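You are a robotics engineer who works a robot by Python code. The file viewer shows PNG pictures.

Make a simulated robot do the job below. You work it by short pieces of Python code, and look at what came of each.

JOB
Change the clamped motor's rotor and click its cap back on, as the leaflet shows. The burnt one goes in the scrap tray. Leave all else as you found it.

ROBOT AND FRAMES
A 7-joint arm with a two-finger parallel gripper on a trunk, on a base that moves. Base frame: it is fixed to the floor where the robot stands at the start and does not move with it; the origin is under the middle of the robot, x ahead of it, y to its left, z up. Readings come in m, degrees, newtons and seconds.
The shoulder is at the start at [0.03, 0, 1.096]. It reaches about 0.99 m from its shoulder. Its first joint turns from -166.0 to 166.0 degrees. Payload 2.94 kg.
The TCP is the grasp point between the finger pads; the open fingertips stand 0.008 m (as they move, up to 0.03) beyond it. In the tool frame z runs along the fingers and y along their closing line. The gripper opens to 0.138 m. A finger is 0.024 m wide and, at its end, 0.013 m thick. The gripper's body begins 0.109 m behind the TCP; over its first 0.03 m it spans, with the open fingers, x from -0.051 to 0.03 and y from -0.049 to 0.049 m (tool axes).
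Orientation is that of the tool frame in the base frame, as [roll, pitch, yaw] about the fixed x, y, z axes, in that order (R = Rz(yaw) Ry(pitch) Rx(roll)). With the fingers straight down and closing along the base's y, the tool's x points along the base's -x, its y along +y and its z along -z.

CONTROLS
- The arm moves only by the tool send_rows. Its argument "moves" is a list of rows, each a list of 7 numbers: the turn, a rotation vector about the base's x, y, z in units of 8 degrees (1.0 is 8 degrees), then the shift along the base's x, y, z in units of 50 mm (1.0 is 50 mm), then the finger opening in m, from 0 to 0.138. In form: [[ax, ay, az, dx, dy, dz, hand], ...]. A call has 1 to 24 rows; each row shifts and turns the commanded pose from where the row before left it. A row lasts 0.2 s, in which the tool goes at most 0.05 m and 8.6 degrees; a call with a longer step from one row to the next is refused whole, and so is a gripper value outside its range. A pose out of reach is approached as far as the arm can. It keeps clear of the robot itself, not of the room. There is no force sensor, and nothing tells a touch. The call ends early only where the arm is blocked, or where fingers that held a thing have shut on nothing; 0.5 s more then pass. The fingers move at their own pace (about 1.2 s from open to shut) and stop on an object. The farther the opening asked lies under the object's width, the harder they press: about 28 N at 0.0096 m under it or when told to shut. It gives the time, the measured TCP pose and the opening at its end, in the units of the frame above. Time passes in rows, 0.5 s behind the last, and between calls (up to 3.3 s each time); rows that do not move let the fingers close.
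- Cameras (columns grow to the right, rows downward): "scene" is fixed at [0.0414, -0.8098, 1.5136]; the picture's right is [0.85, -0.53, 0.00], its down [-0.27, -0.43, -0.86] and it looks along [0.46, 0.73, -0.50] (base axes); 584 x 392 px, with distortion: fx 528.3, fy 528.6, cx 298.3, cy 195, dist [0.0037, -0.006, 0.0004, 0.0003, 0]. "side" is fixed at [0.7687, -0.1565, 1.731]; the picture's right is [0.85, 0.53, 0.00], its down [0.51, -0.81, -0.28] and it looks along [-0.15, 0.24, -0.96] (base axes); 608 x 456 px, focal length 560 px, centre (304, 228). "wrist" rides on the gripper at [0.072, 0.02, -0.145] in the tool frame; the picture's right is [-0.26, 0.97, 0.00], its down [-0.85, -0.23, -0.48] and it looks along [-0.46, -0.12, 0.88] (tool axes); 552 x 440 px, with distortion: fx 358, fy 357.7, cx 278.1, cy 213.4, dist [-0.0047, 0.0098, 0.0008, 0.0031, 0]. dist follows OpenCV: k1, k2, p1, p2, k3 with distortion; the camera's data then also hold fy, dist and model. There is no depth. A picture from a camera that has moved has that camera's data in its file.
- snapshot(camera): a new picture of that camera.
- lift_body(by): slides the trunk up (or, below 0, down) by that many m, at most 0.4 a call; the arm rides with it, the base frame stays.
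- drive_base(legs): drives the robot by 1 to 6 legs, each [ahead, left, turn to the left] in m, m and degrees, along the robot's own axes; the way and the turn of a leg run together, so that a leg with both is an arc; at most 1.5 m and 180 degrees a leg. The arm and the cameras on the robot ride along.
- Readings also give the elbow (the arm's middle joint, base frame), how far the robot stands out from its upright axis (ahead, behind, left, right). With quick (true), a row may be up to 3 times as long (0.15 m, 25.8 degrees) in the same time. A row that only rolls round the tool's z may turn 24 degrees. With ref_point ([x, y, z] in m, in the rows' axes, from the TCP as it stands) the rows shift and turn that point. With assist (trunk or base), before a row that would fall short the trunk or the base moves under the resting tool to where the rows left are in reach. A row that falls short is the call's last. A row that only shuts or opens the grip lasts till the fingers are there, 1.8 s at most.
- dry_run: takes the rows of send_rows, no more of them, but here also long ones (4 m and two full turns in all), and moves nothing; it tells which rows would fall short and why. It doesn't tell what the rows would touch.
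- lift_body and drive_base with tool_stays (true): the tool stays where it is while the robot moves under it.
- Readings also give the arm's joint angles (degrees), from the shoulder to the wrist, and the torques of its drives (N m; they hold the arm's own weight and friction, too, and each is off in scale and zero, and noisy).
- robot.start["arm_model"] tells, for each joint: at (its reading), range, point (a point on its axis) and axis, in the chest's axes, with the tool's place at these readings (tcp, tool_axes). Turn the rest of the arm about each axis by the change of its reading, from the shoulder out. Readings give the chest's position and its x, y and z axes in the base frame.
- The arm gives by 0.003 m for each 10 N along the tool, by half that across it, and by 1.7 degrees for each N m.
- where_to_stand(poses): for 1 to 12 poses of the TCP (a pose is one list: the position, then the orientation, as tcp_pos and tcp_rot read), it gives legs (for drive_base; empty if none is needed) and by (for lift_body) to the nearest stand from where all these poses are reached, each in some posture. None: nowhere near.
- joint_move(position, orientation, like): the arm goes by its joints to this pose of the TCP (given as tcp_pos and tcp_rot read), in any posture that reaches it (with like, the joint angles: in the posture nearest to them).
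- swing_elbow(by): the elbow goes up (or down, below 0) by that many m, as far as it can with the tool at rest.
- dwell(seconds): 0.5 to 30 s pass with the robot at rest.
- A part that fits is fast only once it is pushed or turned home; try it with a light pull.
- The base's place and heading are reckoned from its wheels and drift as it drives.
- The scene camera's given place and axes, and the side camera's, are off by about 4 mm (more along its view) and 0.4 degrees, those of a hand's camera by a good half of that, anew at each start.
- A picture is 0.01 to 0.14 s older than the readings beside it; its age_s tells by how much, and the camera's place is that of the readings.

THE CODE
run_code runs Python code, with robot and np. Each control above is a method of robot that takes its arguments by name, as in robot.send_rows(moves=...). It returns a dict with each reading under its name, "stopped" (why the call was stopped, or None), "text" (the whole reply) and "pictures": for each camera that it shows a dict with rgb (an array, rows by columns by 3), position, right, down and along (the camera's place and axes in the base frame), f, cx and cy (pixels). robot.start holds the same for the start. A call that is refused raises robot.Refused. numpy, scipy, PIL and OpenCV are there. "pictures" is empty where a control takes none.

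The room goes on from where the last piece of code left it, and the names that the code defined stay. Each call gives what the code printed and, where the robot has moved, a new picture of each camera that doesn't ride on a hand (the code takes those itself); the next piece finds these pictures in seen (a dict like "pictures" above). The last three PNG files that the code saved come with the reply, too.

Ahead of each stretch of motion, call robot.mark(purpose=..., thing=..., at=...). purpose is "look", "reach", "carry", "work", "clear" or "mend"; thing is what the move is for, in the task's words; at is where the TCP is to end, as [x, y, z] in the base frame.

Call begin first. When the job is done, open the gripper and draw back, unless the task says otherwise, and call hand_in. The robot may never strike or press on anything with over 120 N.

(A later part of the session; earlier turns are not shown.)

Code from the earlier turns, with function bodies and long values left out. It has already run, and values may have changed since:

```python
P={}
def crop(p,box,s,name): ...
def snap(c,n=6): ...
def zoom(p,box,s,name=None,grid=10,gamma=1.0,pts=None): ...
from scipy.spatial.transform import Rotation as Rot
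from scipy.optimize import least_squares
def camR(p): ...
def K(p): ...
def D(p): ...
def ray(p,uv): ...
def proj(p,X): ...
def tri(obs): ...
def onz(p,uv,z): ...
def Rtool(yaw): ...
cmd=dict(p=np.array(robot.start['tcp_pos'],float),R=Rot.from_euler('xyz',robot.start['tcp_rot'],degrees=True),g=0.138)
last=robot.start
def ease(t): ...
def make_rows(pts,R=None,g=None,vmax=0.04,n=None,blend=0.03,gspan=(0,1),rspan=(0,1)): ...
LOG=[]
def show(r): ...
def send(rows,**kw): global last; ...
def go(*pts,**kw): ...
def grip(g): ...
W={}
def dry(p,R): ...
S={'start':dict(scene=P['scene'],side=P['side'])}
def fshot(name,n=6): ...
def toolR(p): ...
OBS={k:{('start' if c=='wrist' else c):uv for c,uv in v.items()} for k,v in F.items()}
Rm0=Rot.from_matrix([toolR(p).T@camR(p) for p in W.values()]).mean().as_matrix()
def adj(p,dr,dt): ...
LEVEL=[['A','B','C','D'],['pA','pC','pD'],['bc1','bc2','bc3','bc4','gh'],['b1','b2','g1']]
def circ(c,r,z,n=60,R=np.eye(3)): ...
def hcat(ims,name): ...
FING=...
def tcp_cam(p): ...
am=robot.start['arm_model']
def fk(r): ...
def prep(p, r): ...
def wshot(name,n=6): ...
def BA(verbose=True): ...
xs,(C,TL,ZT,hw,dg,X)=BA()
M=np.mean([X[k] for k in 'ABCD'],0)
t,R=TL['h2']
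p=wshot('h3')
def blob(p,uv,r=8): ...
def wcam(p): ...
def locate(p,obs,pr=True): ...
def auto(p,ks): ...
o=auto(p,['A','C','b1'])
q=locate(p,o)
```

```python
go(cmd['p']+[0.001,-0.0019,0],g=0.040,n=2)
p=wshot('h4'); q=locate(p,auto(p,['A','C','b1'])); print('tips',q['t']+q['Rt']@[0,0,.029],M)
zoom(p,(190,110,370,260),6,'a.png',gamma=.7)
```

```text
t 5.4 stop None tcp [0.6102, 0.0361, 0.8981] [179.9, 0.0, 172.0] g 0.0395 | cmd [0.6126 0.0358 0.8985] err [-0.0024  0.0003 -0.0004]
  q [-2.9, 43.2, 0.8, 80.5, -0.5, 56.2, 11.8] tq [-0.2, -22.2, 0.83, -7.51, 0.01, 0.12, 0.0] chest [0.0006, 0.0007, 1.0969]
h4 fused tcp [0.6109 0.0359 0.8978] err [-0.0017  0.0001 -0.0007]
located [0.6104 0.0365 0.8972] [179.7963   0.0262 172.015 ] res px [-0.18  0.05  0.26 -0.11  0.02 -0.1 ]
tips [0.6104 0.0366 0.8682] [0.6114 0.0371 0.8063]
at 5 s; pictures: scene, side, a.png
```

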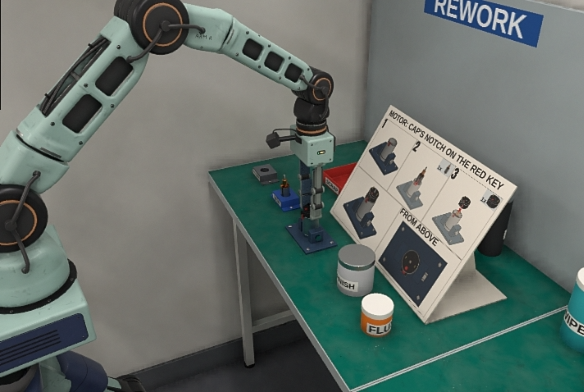

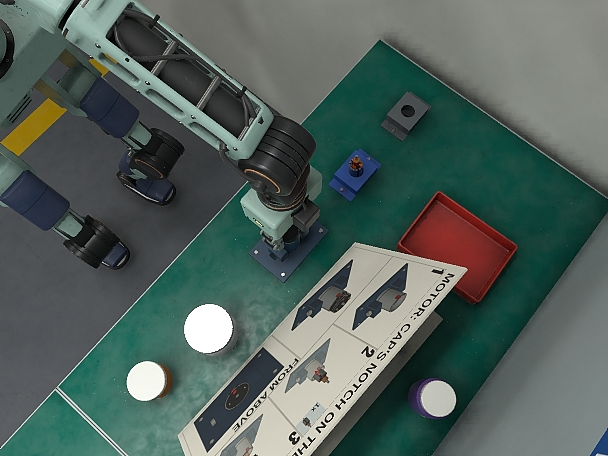

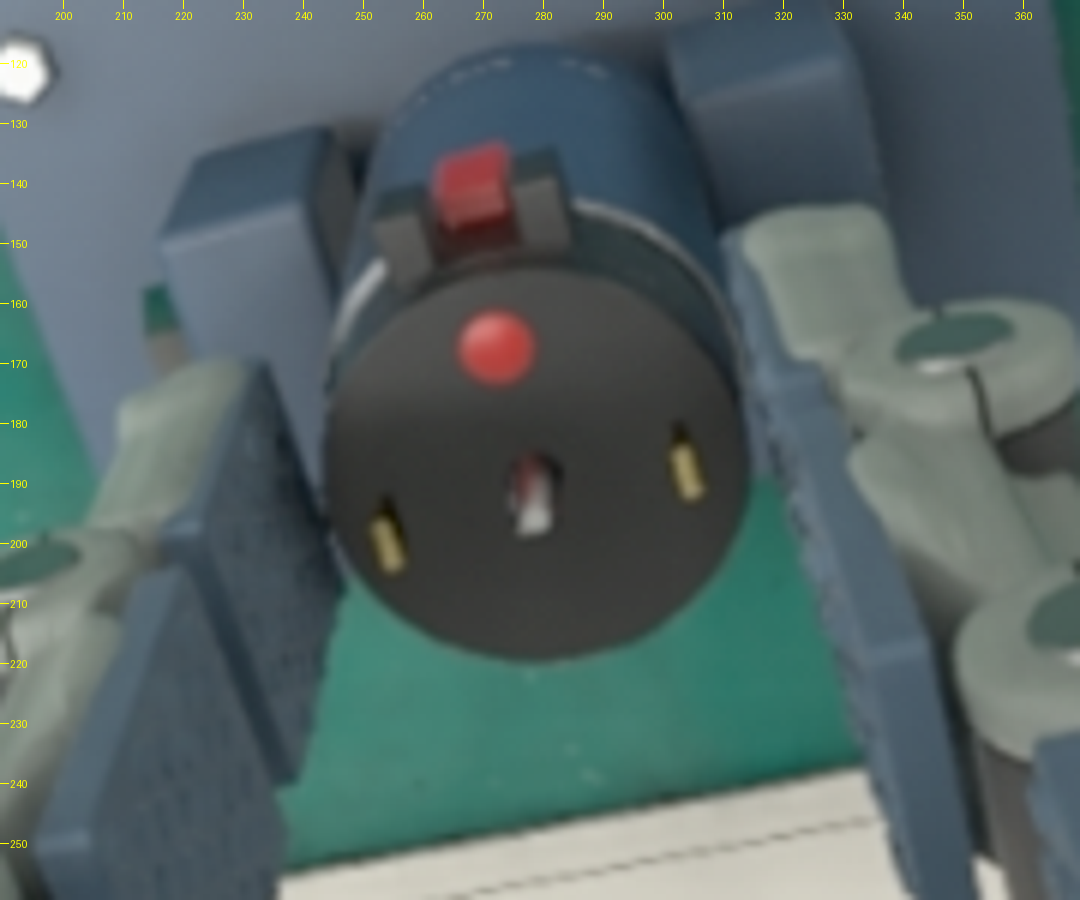

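```python
grip(0.024)
p=wshot('g1'); q=locate(p,auto(p,['A','C','b1'])); QG1=q; print('tips',q['t']+q['Rt']@[0,0,.029],M)
zoom(p,(160,90,400,300),5,'a.png',gamma=.7,pts=proj(q,np.vstack([circ(M,.0178,.878),X['mtip'],X['dot']])))
fshot('g1'); zoom(S['g1']['scene'],(280,160,345,255),11,'b.png',gamma=.7)
```

```text
t 6.0 stop None tcp [0.61, 0.0377, 0.8985] [179.8, 0.0, 172.0] g 0.0363 | cmd [0.6126 0.0358 0.8985] err [-0.0026  0.0019 -0.    ]
  q [-2.9, 43.2, 0.9, 80.5, -0.5, 56.2, 11.8] tq [1.75, -22.18, -0.16, -6.48, -0.52, 0.15, 0.01] chest [0.0006, 0.001, 1.0969]
g1 fused tcp [0.6105 0.0371 0.898 ] err [-0.0021  0.0013 -0.0005]
located [0.6107 0.037  0.8975] [179.7019   0.1057 172.0409] res px [-0.15  0.05  0.19 -0.01 -0.03 -0.05]
tips [0.6107 0.0372 0.8685] [0.6114 0.0371 0.8063]
at 6 s; pictures: scene, side, a.png, b.png
```

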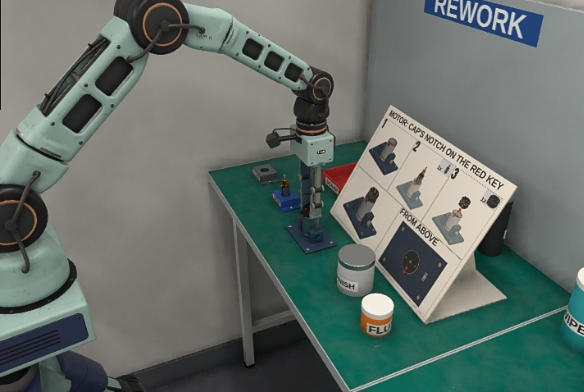

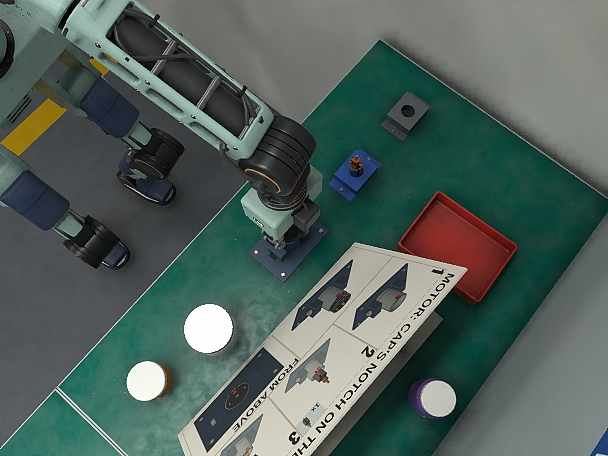

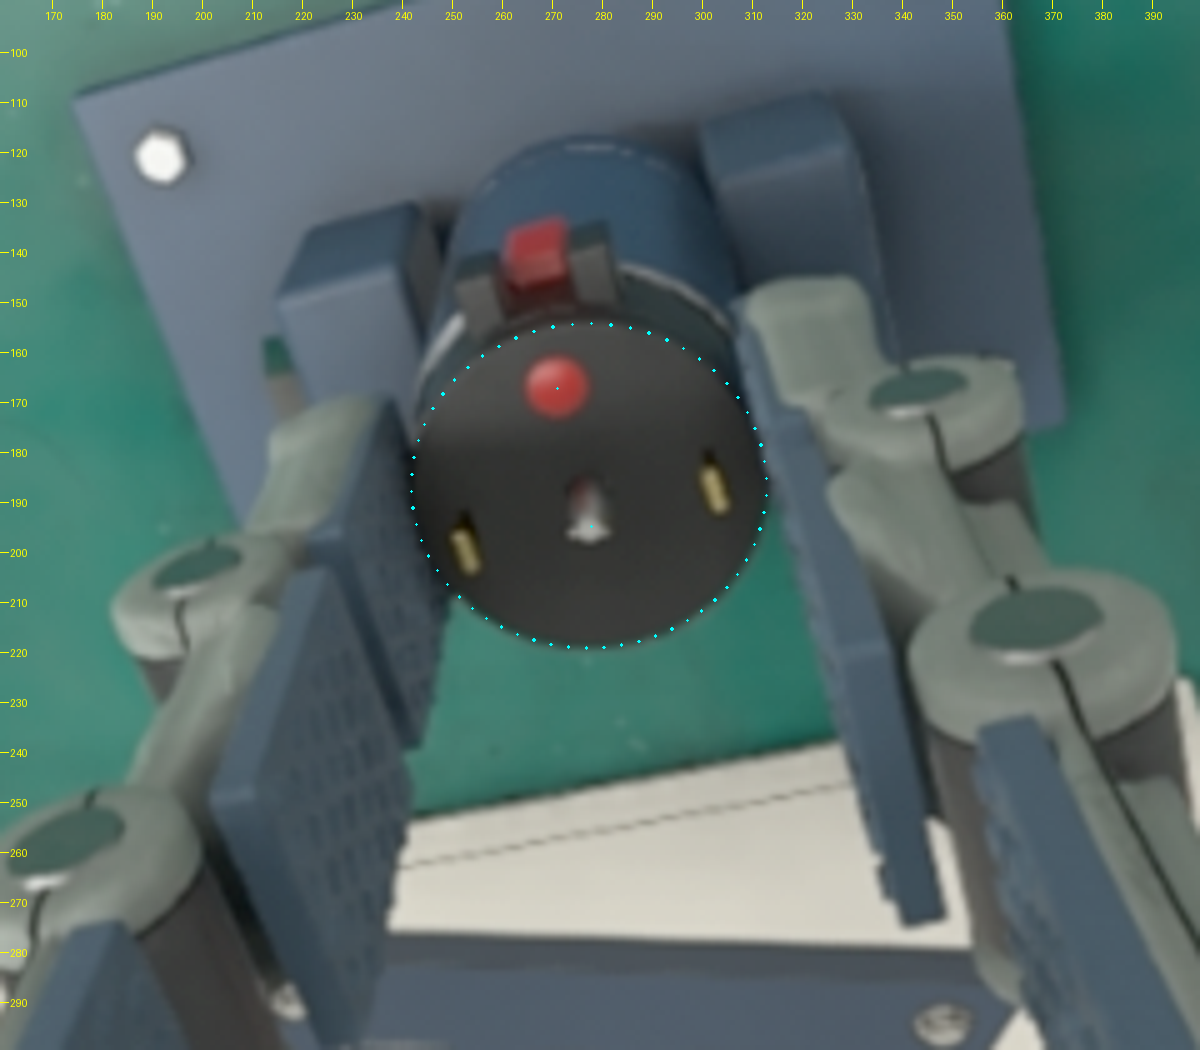

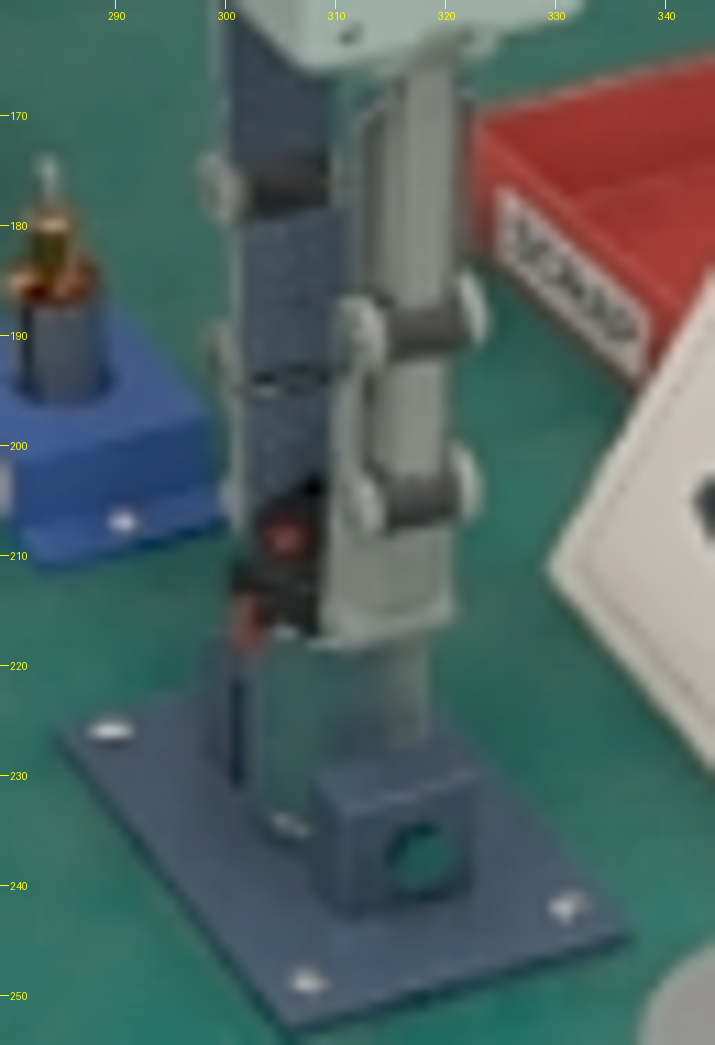

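```python
robot.mark(purpose='work',thing="motor's cap",at=[0.611,0.037,0.943])
go(cmd['p']+[0,0.0007,0.045],n=9)
p=wshot('c1'); q=locate(p,auto(p,['A','C','b1']))
def carried(q0,q1,pts): return (np.atleast_2d(pts)-q0['t'])@q0['Rt']@q1['Rt'].T+q1['t']
zoom(p,(160,60,400,270),5,'a.png',gamma=.7,pts=proj(q,carried(QG1,q,np.vstack([circ(M,.0178,.878),X['mtip'],X['dot']]))))
fshot('c1'); zoom(S['c1']['scene'],(275,160,345,255),11,'b.png',gamma=.7)
```

```text
t 8.2 stop None tcp [0.611, 0.0359, 0.9416] [179.9, -0.1, 172.0] g 0.0363 | cmd [0.6126 0.0365 0.9435] err [-0.0016 -0.0006 -0.0019]
  q [-3.0, 40.0, 0.8, 78.2, -0.5, 61.7, 11.9] tq [-0.07, -21.86, 0.7, -7.7, 0.02, 0.12, 0.04] chest [0.0006, 0.0008, 1.0969]
c1 fused tcp [0.6115 0.0366 0.9426] err [-0.0011  0.0001 -0.0009]
located [0.6113 0.0367 0.9423] [179.8002  -0.049  172.0579] res px [-0.21  0.13  0.16 -0.08  0.04 -0.12]
at 8 s; pictures: scene, side, a.png, b.png
```

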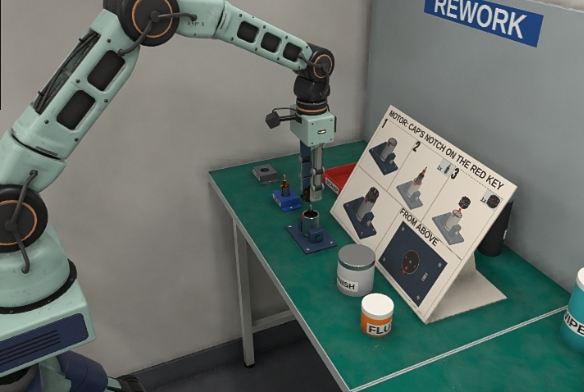

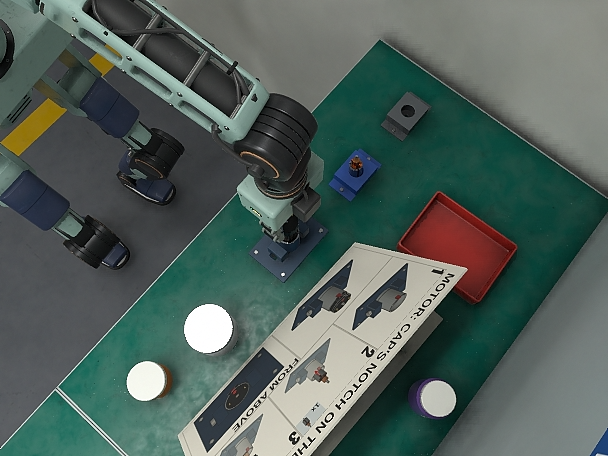

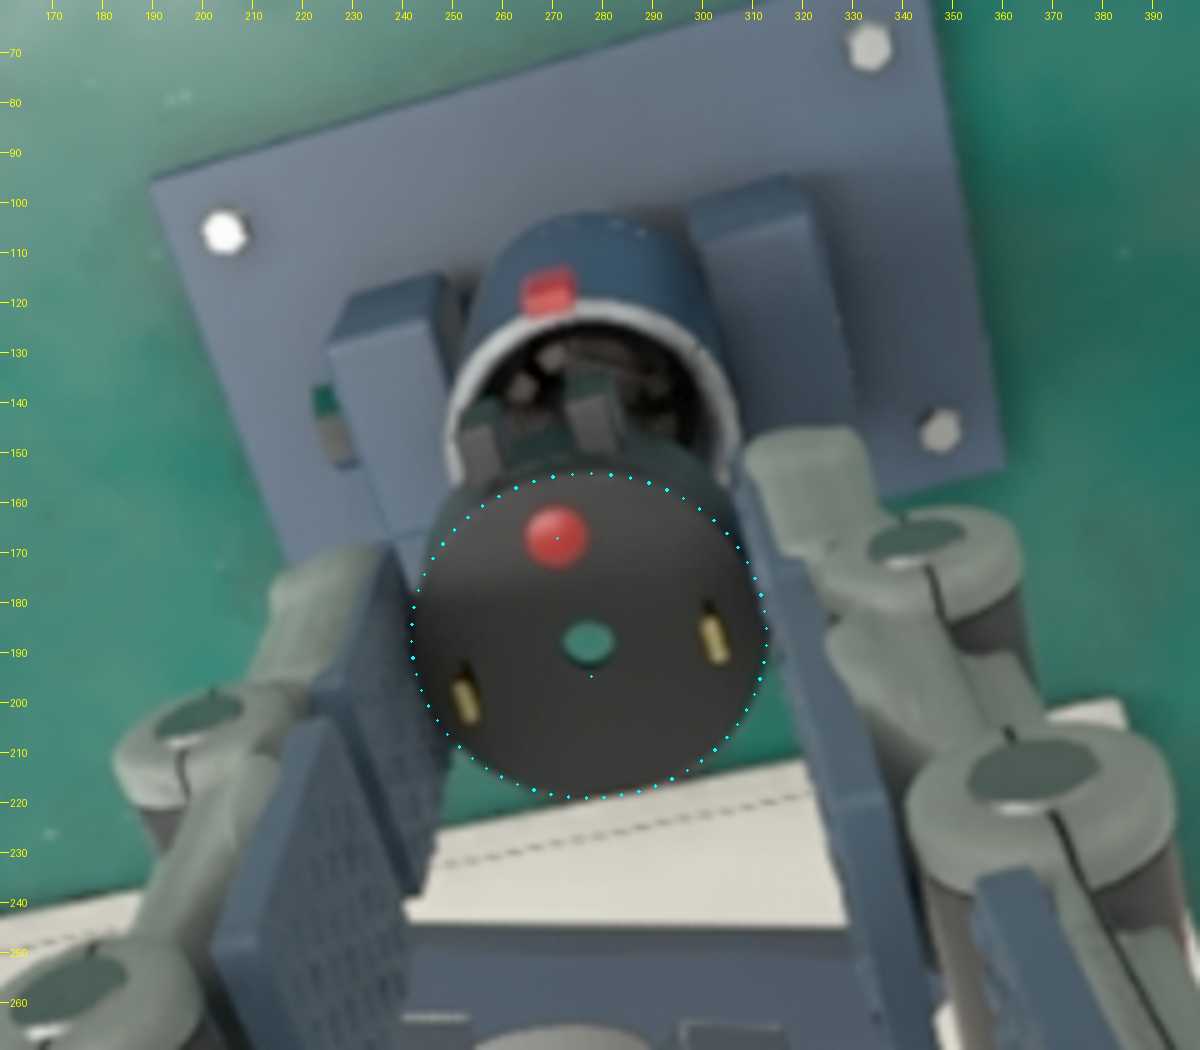

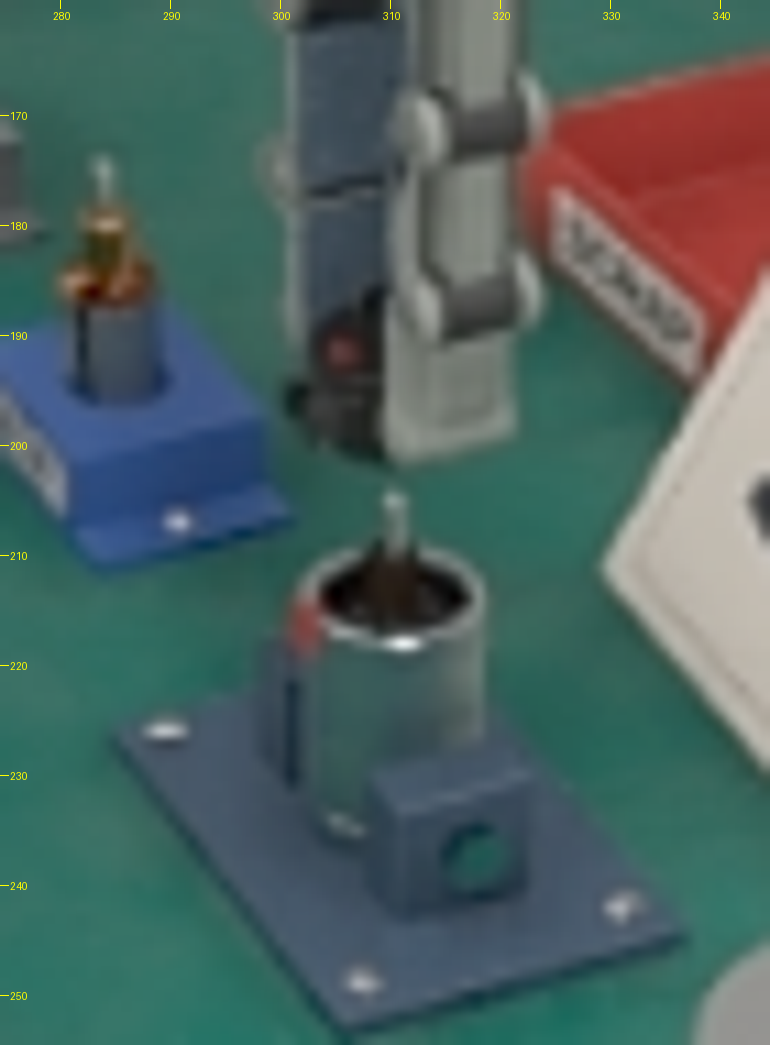

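```python
print(tri([(C['h1'],(464.4,152.8)),(C['h2'],(500.3,170.8)),(C['start'],(324,298)),(C['side'],(380,201))]))
X0=onz(C['h1'],(228.7,191.5),.7985); print(X0,proj(C['side'],X0),proj(C['start'],X0))
X0=onz(C['h1'],(205,79),.7985); print(X0,proj(C['side'],X0),proj(C['start'],X0))
print(tri([(C['h1'],(228.7,191.5)),(C['side'],(271,283))]),tri([(C['h1'],(205,79)),(C['side'],(247,246)),(C['start'],(154,239.8))]))
for uv in [(380,40),(297,127),(230,201),(58,388)]: print('edge',onz(C['side'],uv,.7985))
QC1=q
sc=adj(S['c1']['scene'],xs[:3],xs[3:6])
pts=np.vstack([circ(M,.019,.8635),circ(M,.016,.8635),carried(QG1,q,np.vstack([circ(M,.018,.878),circ(M,.018,.8635)]))])
hcat([zoom(sc,(295,180,325,225),20,gamma=.6,pts=proj(sc,pts)),zoom(q,(235,100,320,225),8,gamma=.6,pts=proj(q,pts))],'a.png')
```

```text
(array([0.7082, 0.1849, 0.7976]), [array([ 0.6, -0. ]), array([0.3, 0.2]), array([ 0.2, -0.1]), array([-0.4,  0.4])])
[ 0.6567 -0.0349  0.7985] [[287.9812 290.7709]] [[165.3266 302.1861]]
[ 0.5551 -0.0059  0.7985] [[247.2744 245.6148]] [[154.1689 239.4473]]
(array([ 0.6377, -0.0339,  0.8294]), [array([-12.9,  -3.5]), array([ 6.9, -2.1])]) (array([ 0.5553, -0.0063,  0.7985]), [array([-0.3,  0.3]), array([ 0.2, -0.2]), array([-0.1, -0.2])])
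edge [0.5452 0.4697 0.7985]
edge [0.5079 0.2294 0.7985]
edge [0.4843 0.0456 0.7985]
edge [ 0.4283 -0.3633  0.7985]
at 8 s; pictures: a.png
```

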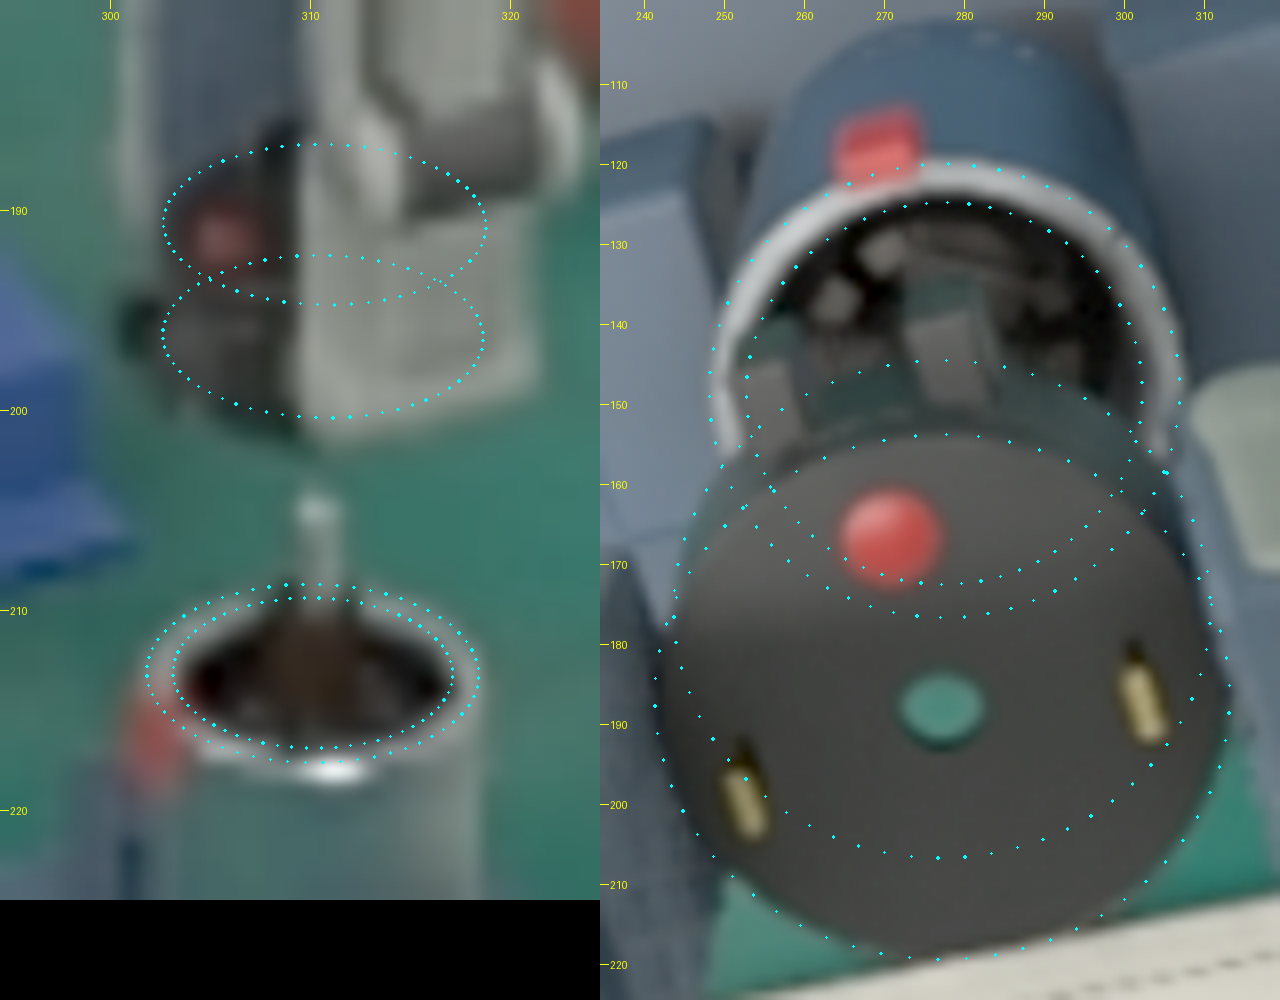

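```python
robot.mark(purpose='carry',thing="motor's cap",at=[0.566,0.150,0.838])
go([0.566,0.150,0.940],[0.566,0.150,0.8395],n=13,blend=0.05)
p=wshot('c2'); 
zoom(p,(0,0,552,440),2,'a.png',gamma=.7,grid=50,pts=proj(wcam(p),list(X.values())))
fshot('c2'); zoom(S['c2']['scene'],(245,160,345,255),10,'b.png',gamma=.7); zoom(S['c2']['side'],(245,140,385,290),7,'c.png',gamma=.6)
```

```text
t 11.2 stop None tcp [0.5654, 0.1517, 0.8386] [179.9, 0.0, 172.0] g 0.0363 | cmd [0.566  0.15   0.8395] err [-0.0006  0.0017 -0.0009]
  q [-14.6, 44.9, 1.4, 88.8, -1.3, 46.3, 24.5] tq [-0.09, -22.21, 1.0, -6.38, 0.06, 0.08, -0.01] chest [0.0006, 0.0008, 1.0969]
c2 fused tcp [0.5654 0.1507 0.8387] err [-0.0006  0.0007 -0.0008]
at 11 s; pictures: scene, side, a.png, b.png, c.png
```

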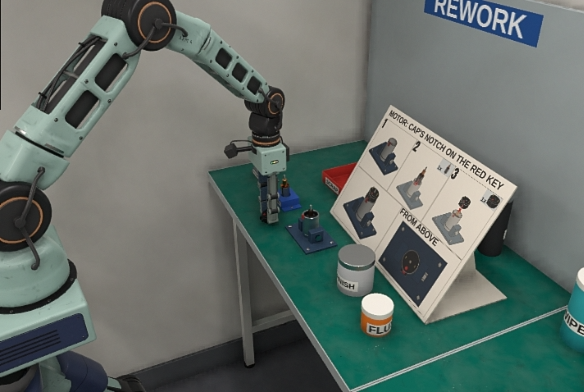

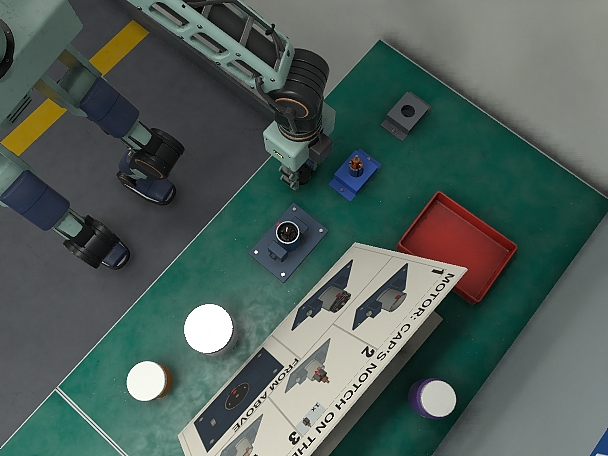

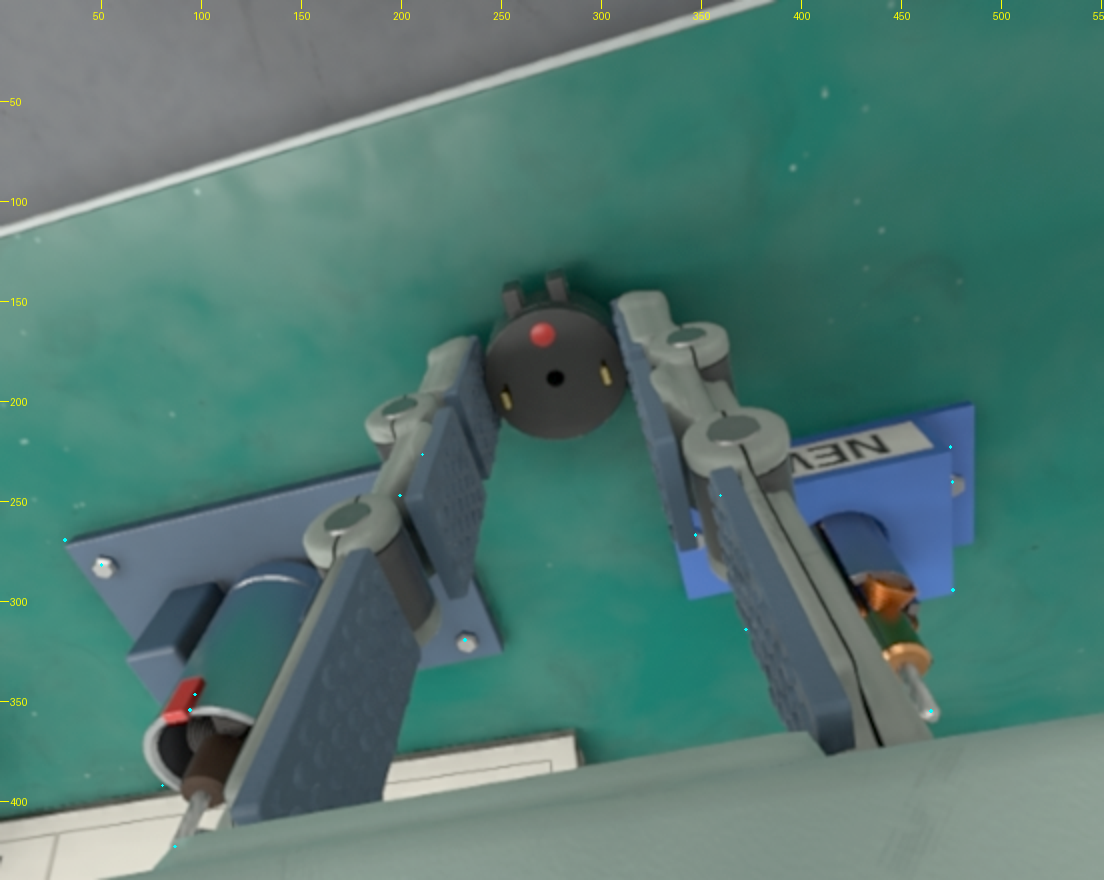

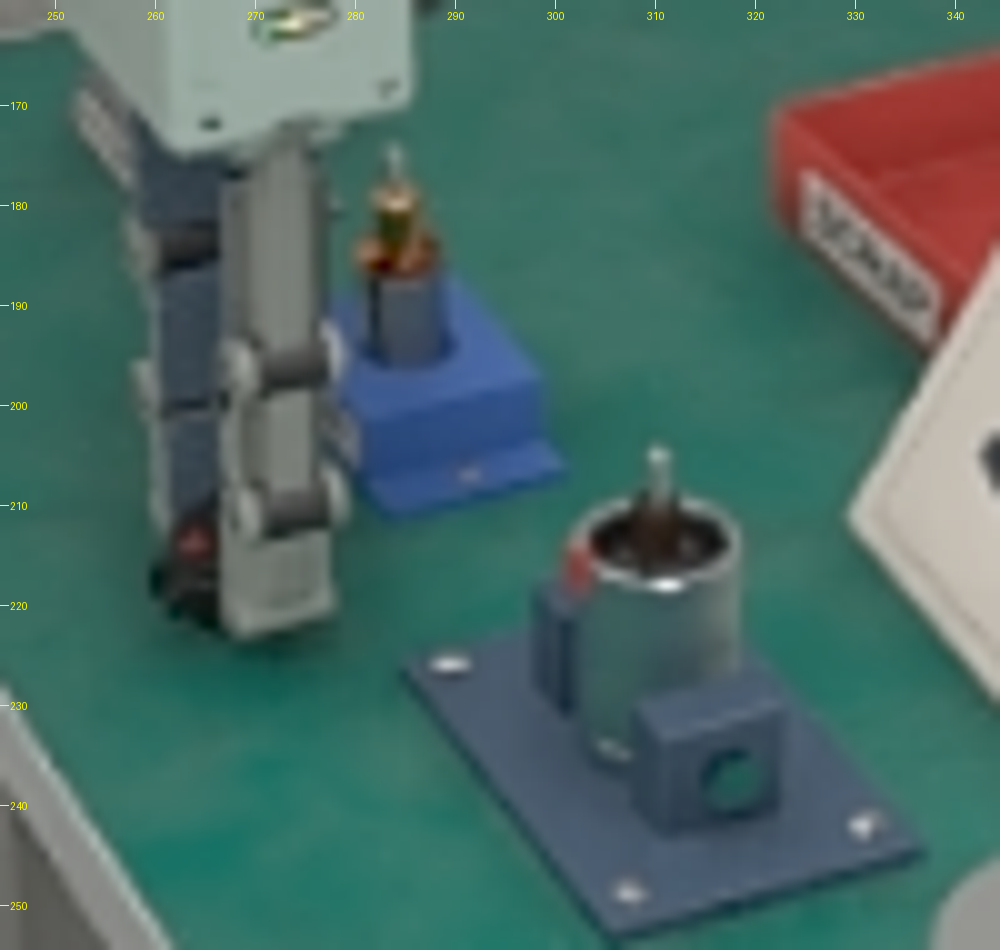

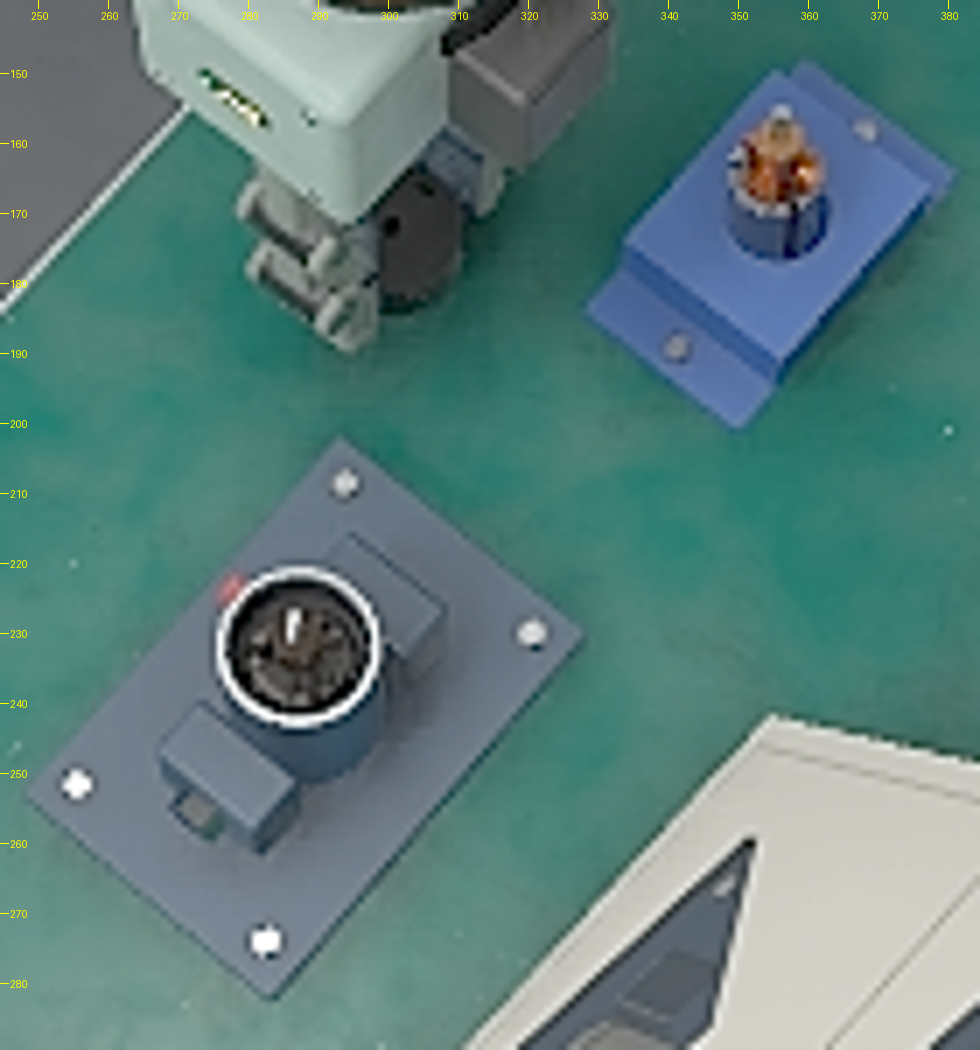

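```python
o={'C':blob(p,(51.5,282.5)),'B':blob(p,(233,320))}; print(o)
q=locate(p,o); QC2=q
N=X['ntip']
pts=np.vstack([circ(M,.019,.8635),circ(M,.005,.8725,24),X['mtip'],circ(N,.005,.8671,24),N,circ(N,.005,.855,24),circ(N,.0105,.846,30),circ(np.mean([X['bc%d'%i] for i in (1,2,3,4)],0),.012,.8205,30)])
print(np.mean([X['bc%d'%i] for i in (1,2,3,4)],0))
hcat([zoom(q,(60,320,140,435),8,gamma=.6,pts=proj(q,pts)),zoom(q,(395,245,485,370),8,gamma=.6,pts=proj(q,pts))],'a.png')
hcat([zoom(C['h1'],(465,55,550,110),10,gamma=.6,pts=proj(C['h1'],pts)),zoom(C['scene'],(272,168,297,200),20,gamma=.6,pts=proj(C['scene'],pts))],'b.png')
```

```text
{'C': (50.87333161917673, 283.6015754657442), 'B': (232.87970695970697, 321.96454212454216)}
located [0.5645 0.1504 0.8379] [179.819    0.0354 172.0579] res px [ 0.02  0.2  -0.13 -0.64]
[0.645  0.2047 0.8205]
at 11 s; pictures: a.png, b.png
```

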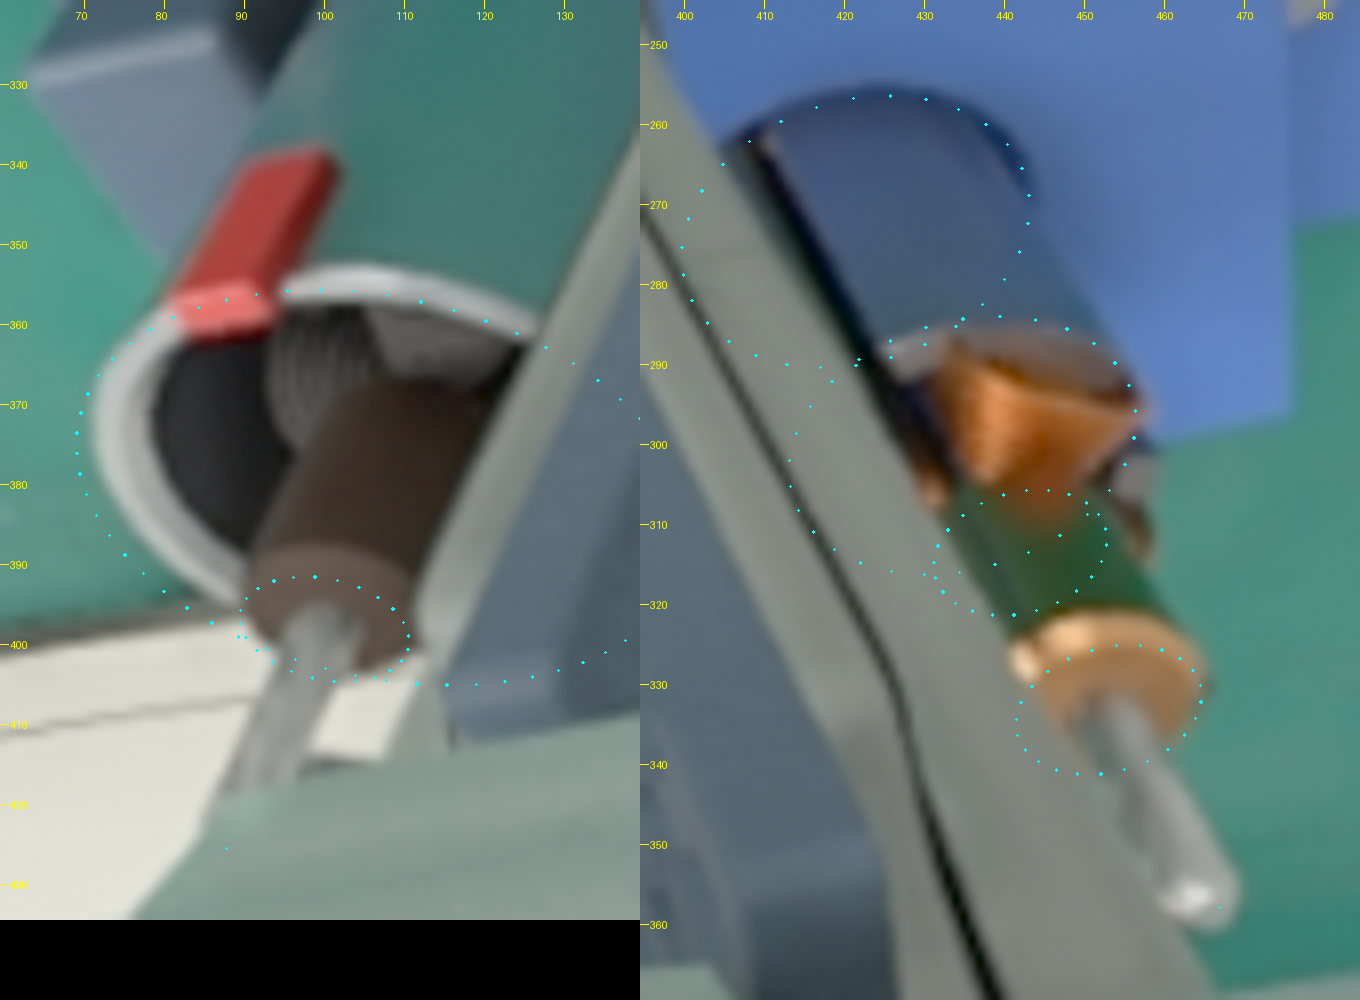

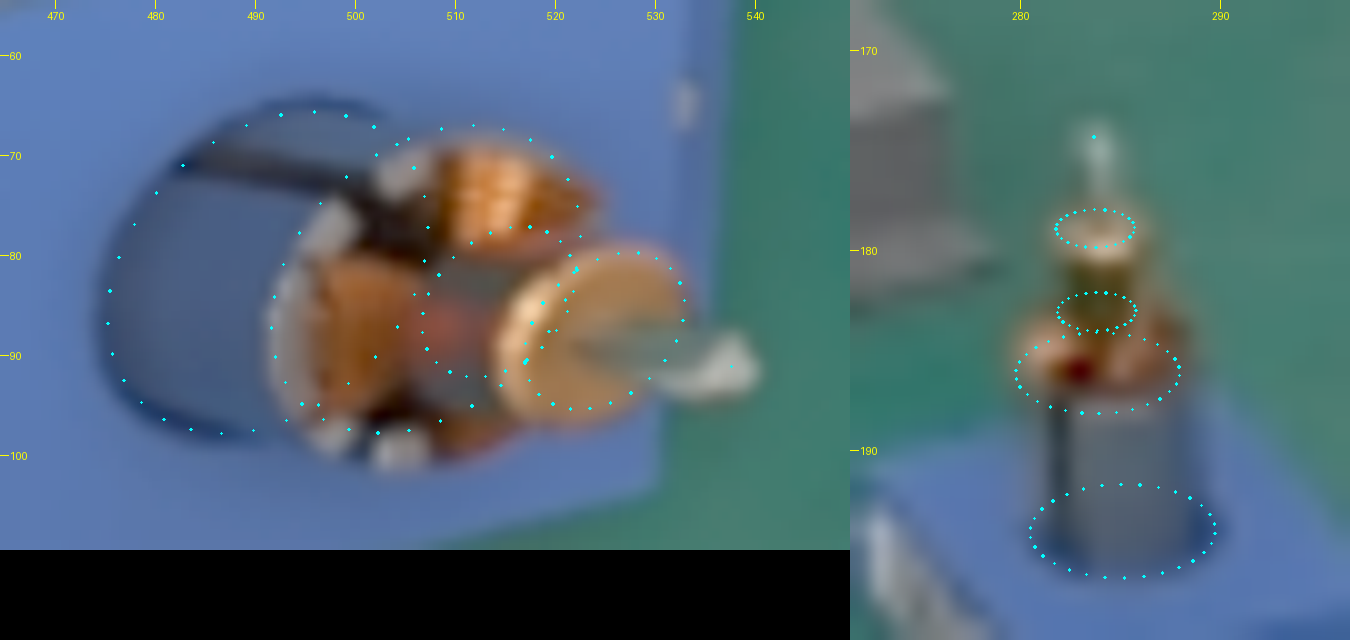

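```python
robot.mark(purpose='clear',thing="motor's cap",at=[0.566,0.150,0.92])
grip(0.048)
p=wshot('c3')
robot.mark(purpose='reach',thing="burnt rotor",at=[0.6114,0.0372,0.895])
go([0.566,0.150,0.95],[0.6128,0.0372,0.945],[0.6128,0.0372,0.928],n=13,blend=0.05,g=0.024,gspan=(0.35,0.9))
p=wshot('o1'); q=locate(p,auto(p,['A','C','b1','B']))
zoom(q,(180,60,380,240),6,'a.png',gamma=.6,pts=proj(q,np.vstack([circ(M,.019,.8635),X['mtip']])))
hcat([zoom(W['c2'],(220,120,340,240),5,gamma=.6),zoom(W['c3'],(220,120,340,240),5,gamma=.6)],'b.png')
fshot('o1'); zoom(S['o1']['scene'],(245,160,345,255),10,'c.png',gamma=.7)
```

```text
t 11.7 stop None tcp [0.5655, 0.1517, 0.8387] [179.9, 0.0, 172.0] g 0.0476 | cmd [0.566  0.15   0.8395] err [-0.0005  0.0017 -0.0008]
  q [-14.6, 44.9, 1.4, 88.8, -1.3, 46.3, 24.5] tq [-0.41, -21.61, 1.07, -6.4, -0.02, 0.06, -0.01] chest [0.0006, 0.0008, 1.0969]
c3 fused tcp [0.5655 0.1507 0.8387] err [-0.0005  0.0007 -0.0008]
t 14.9 stop None tcp [0.612, 0.0381, 0.9257] [179.9, 0.0, 172.0] g 0.0228 | cmd [0.6128 0.0372 0.928 ] err [-0.0008  0.0009 -0.0023]
  q [-3.3, 41.3, 0.5, 78.8, -0.2, 59.8, 11.8] tq [-0.47, -22.59, 0.81, -7.21, -0.03, 0.0, 0.06] chest [0.0006, 0.0008, 1.0969]
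o1 fused tcp [0.6125 0.038  0.9265] err [-0.0003  0.0008 -0.0015]
located [0.6127 0.0376 0.9265] [179.8338   0.0655 172.0214] res px [-0.06  0.16  0.09 -0.01  0.17 -0.08 -0.36 -0.01]
at 15 s; pictures: scene, side, a.png, b.png, c.png
```

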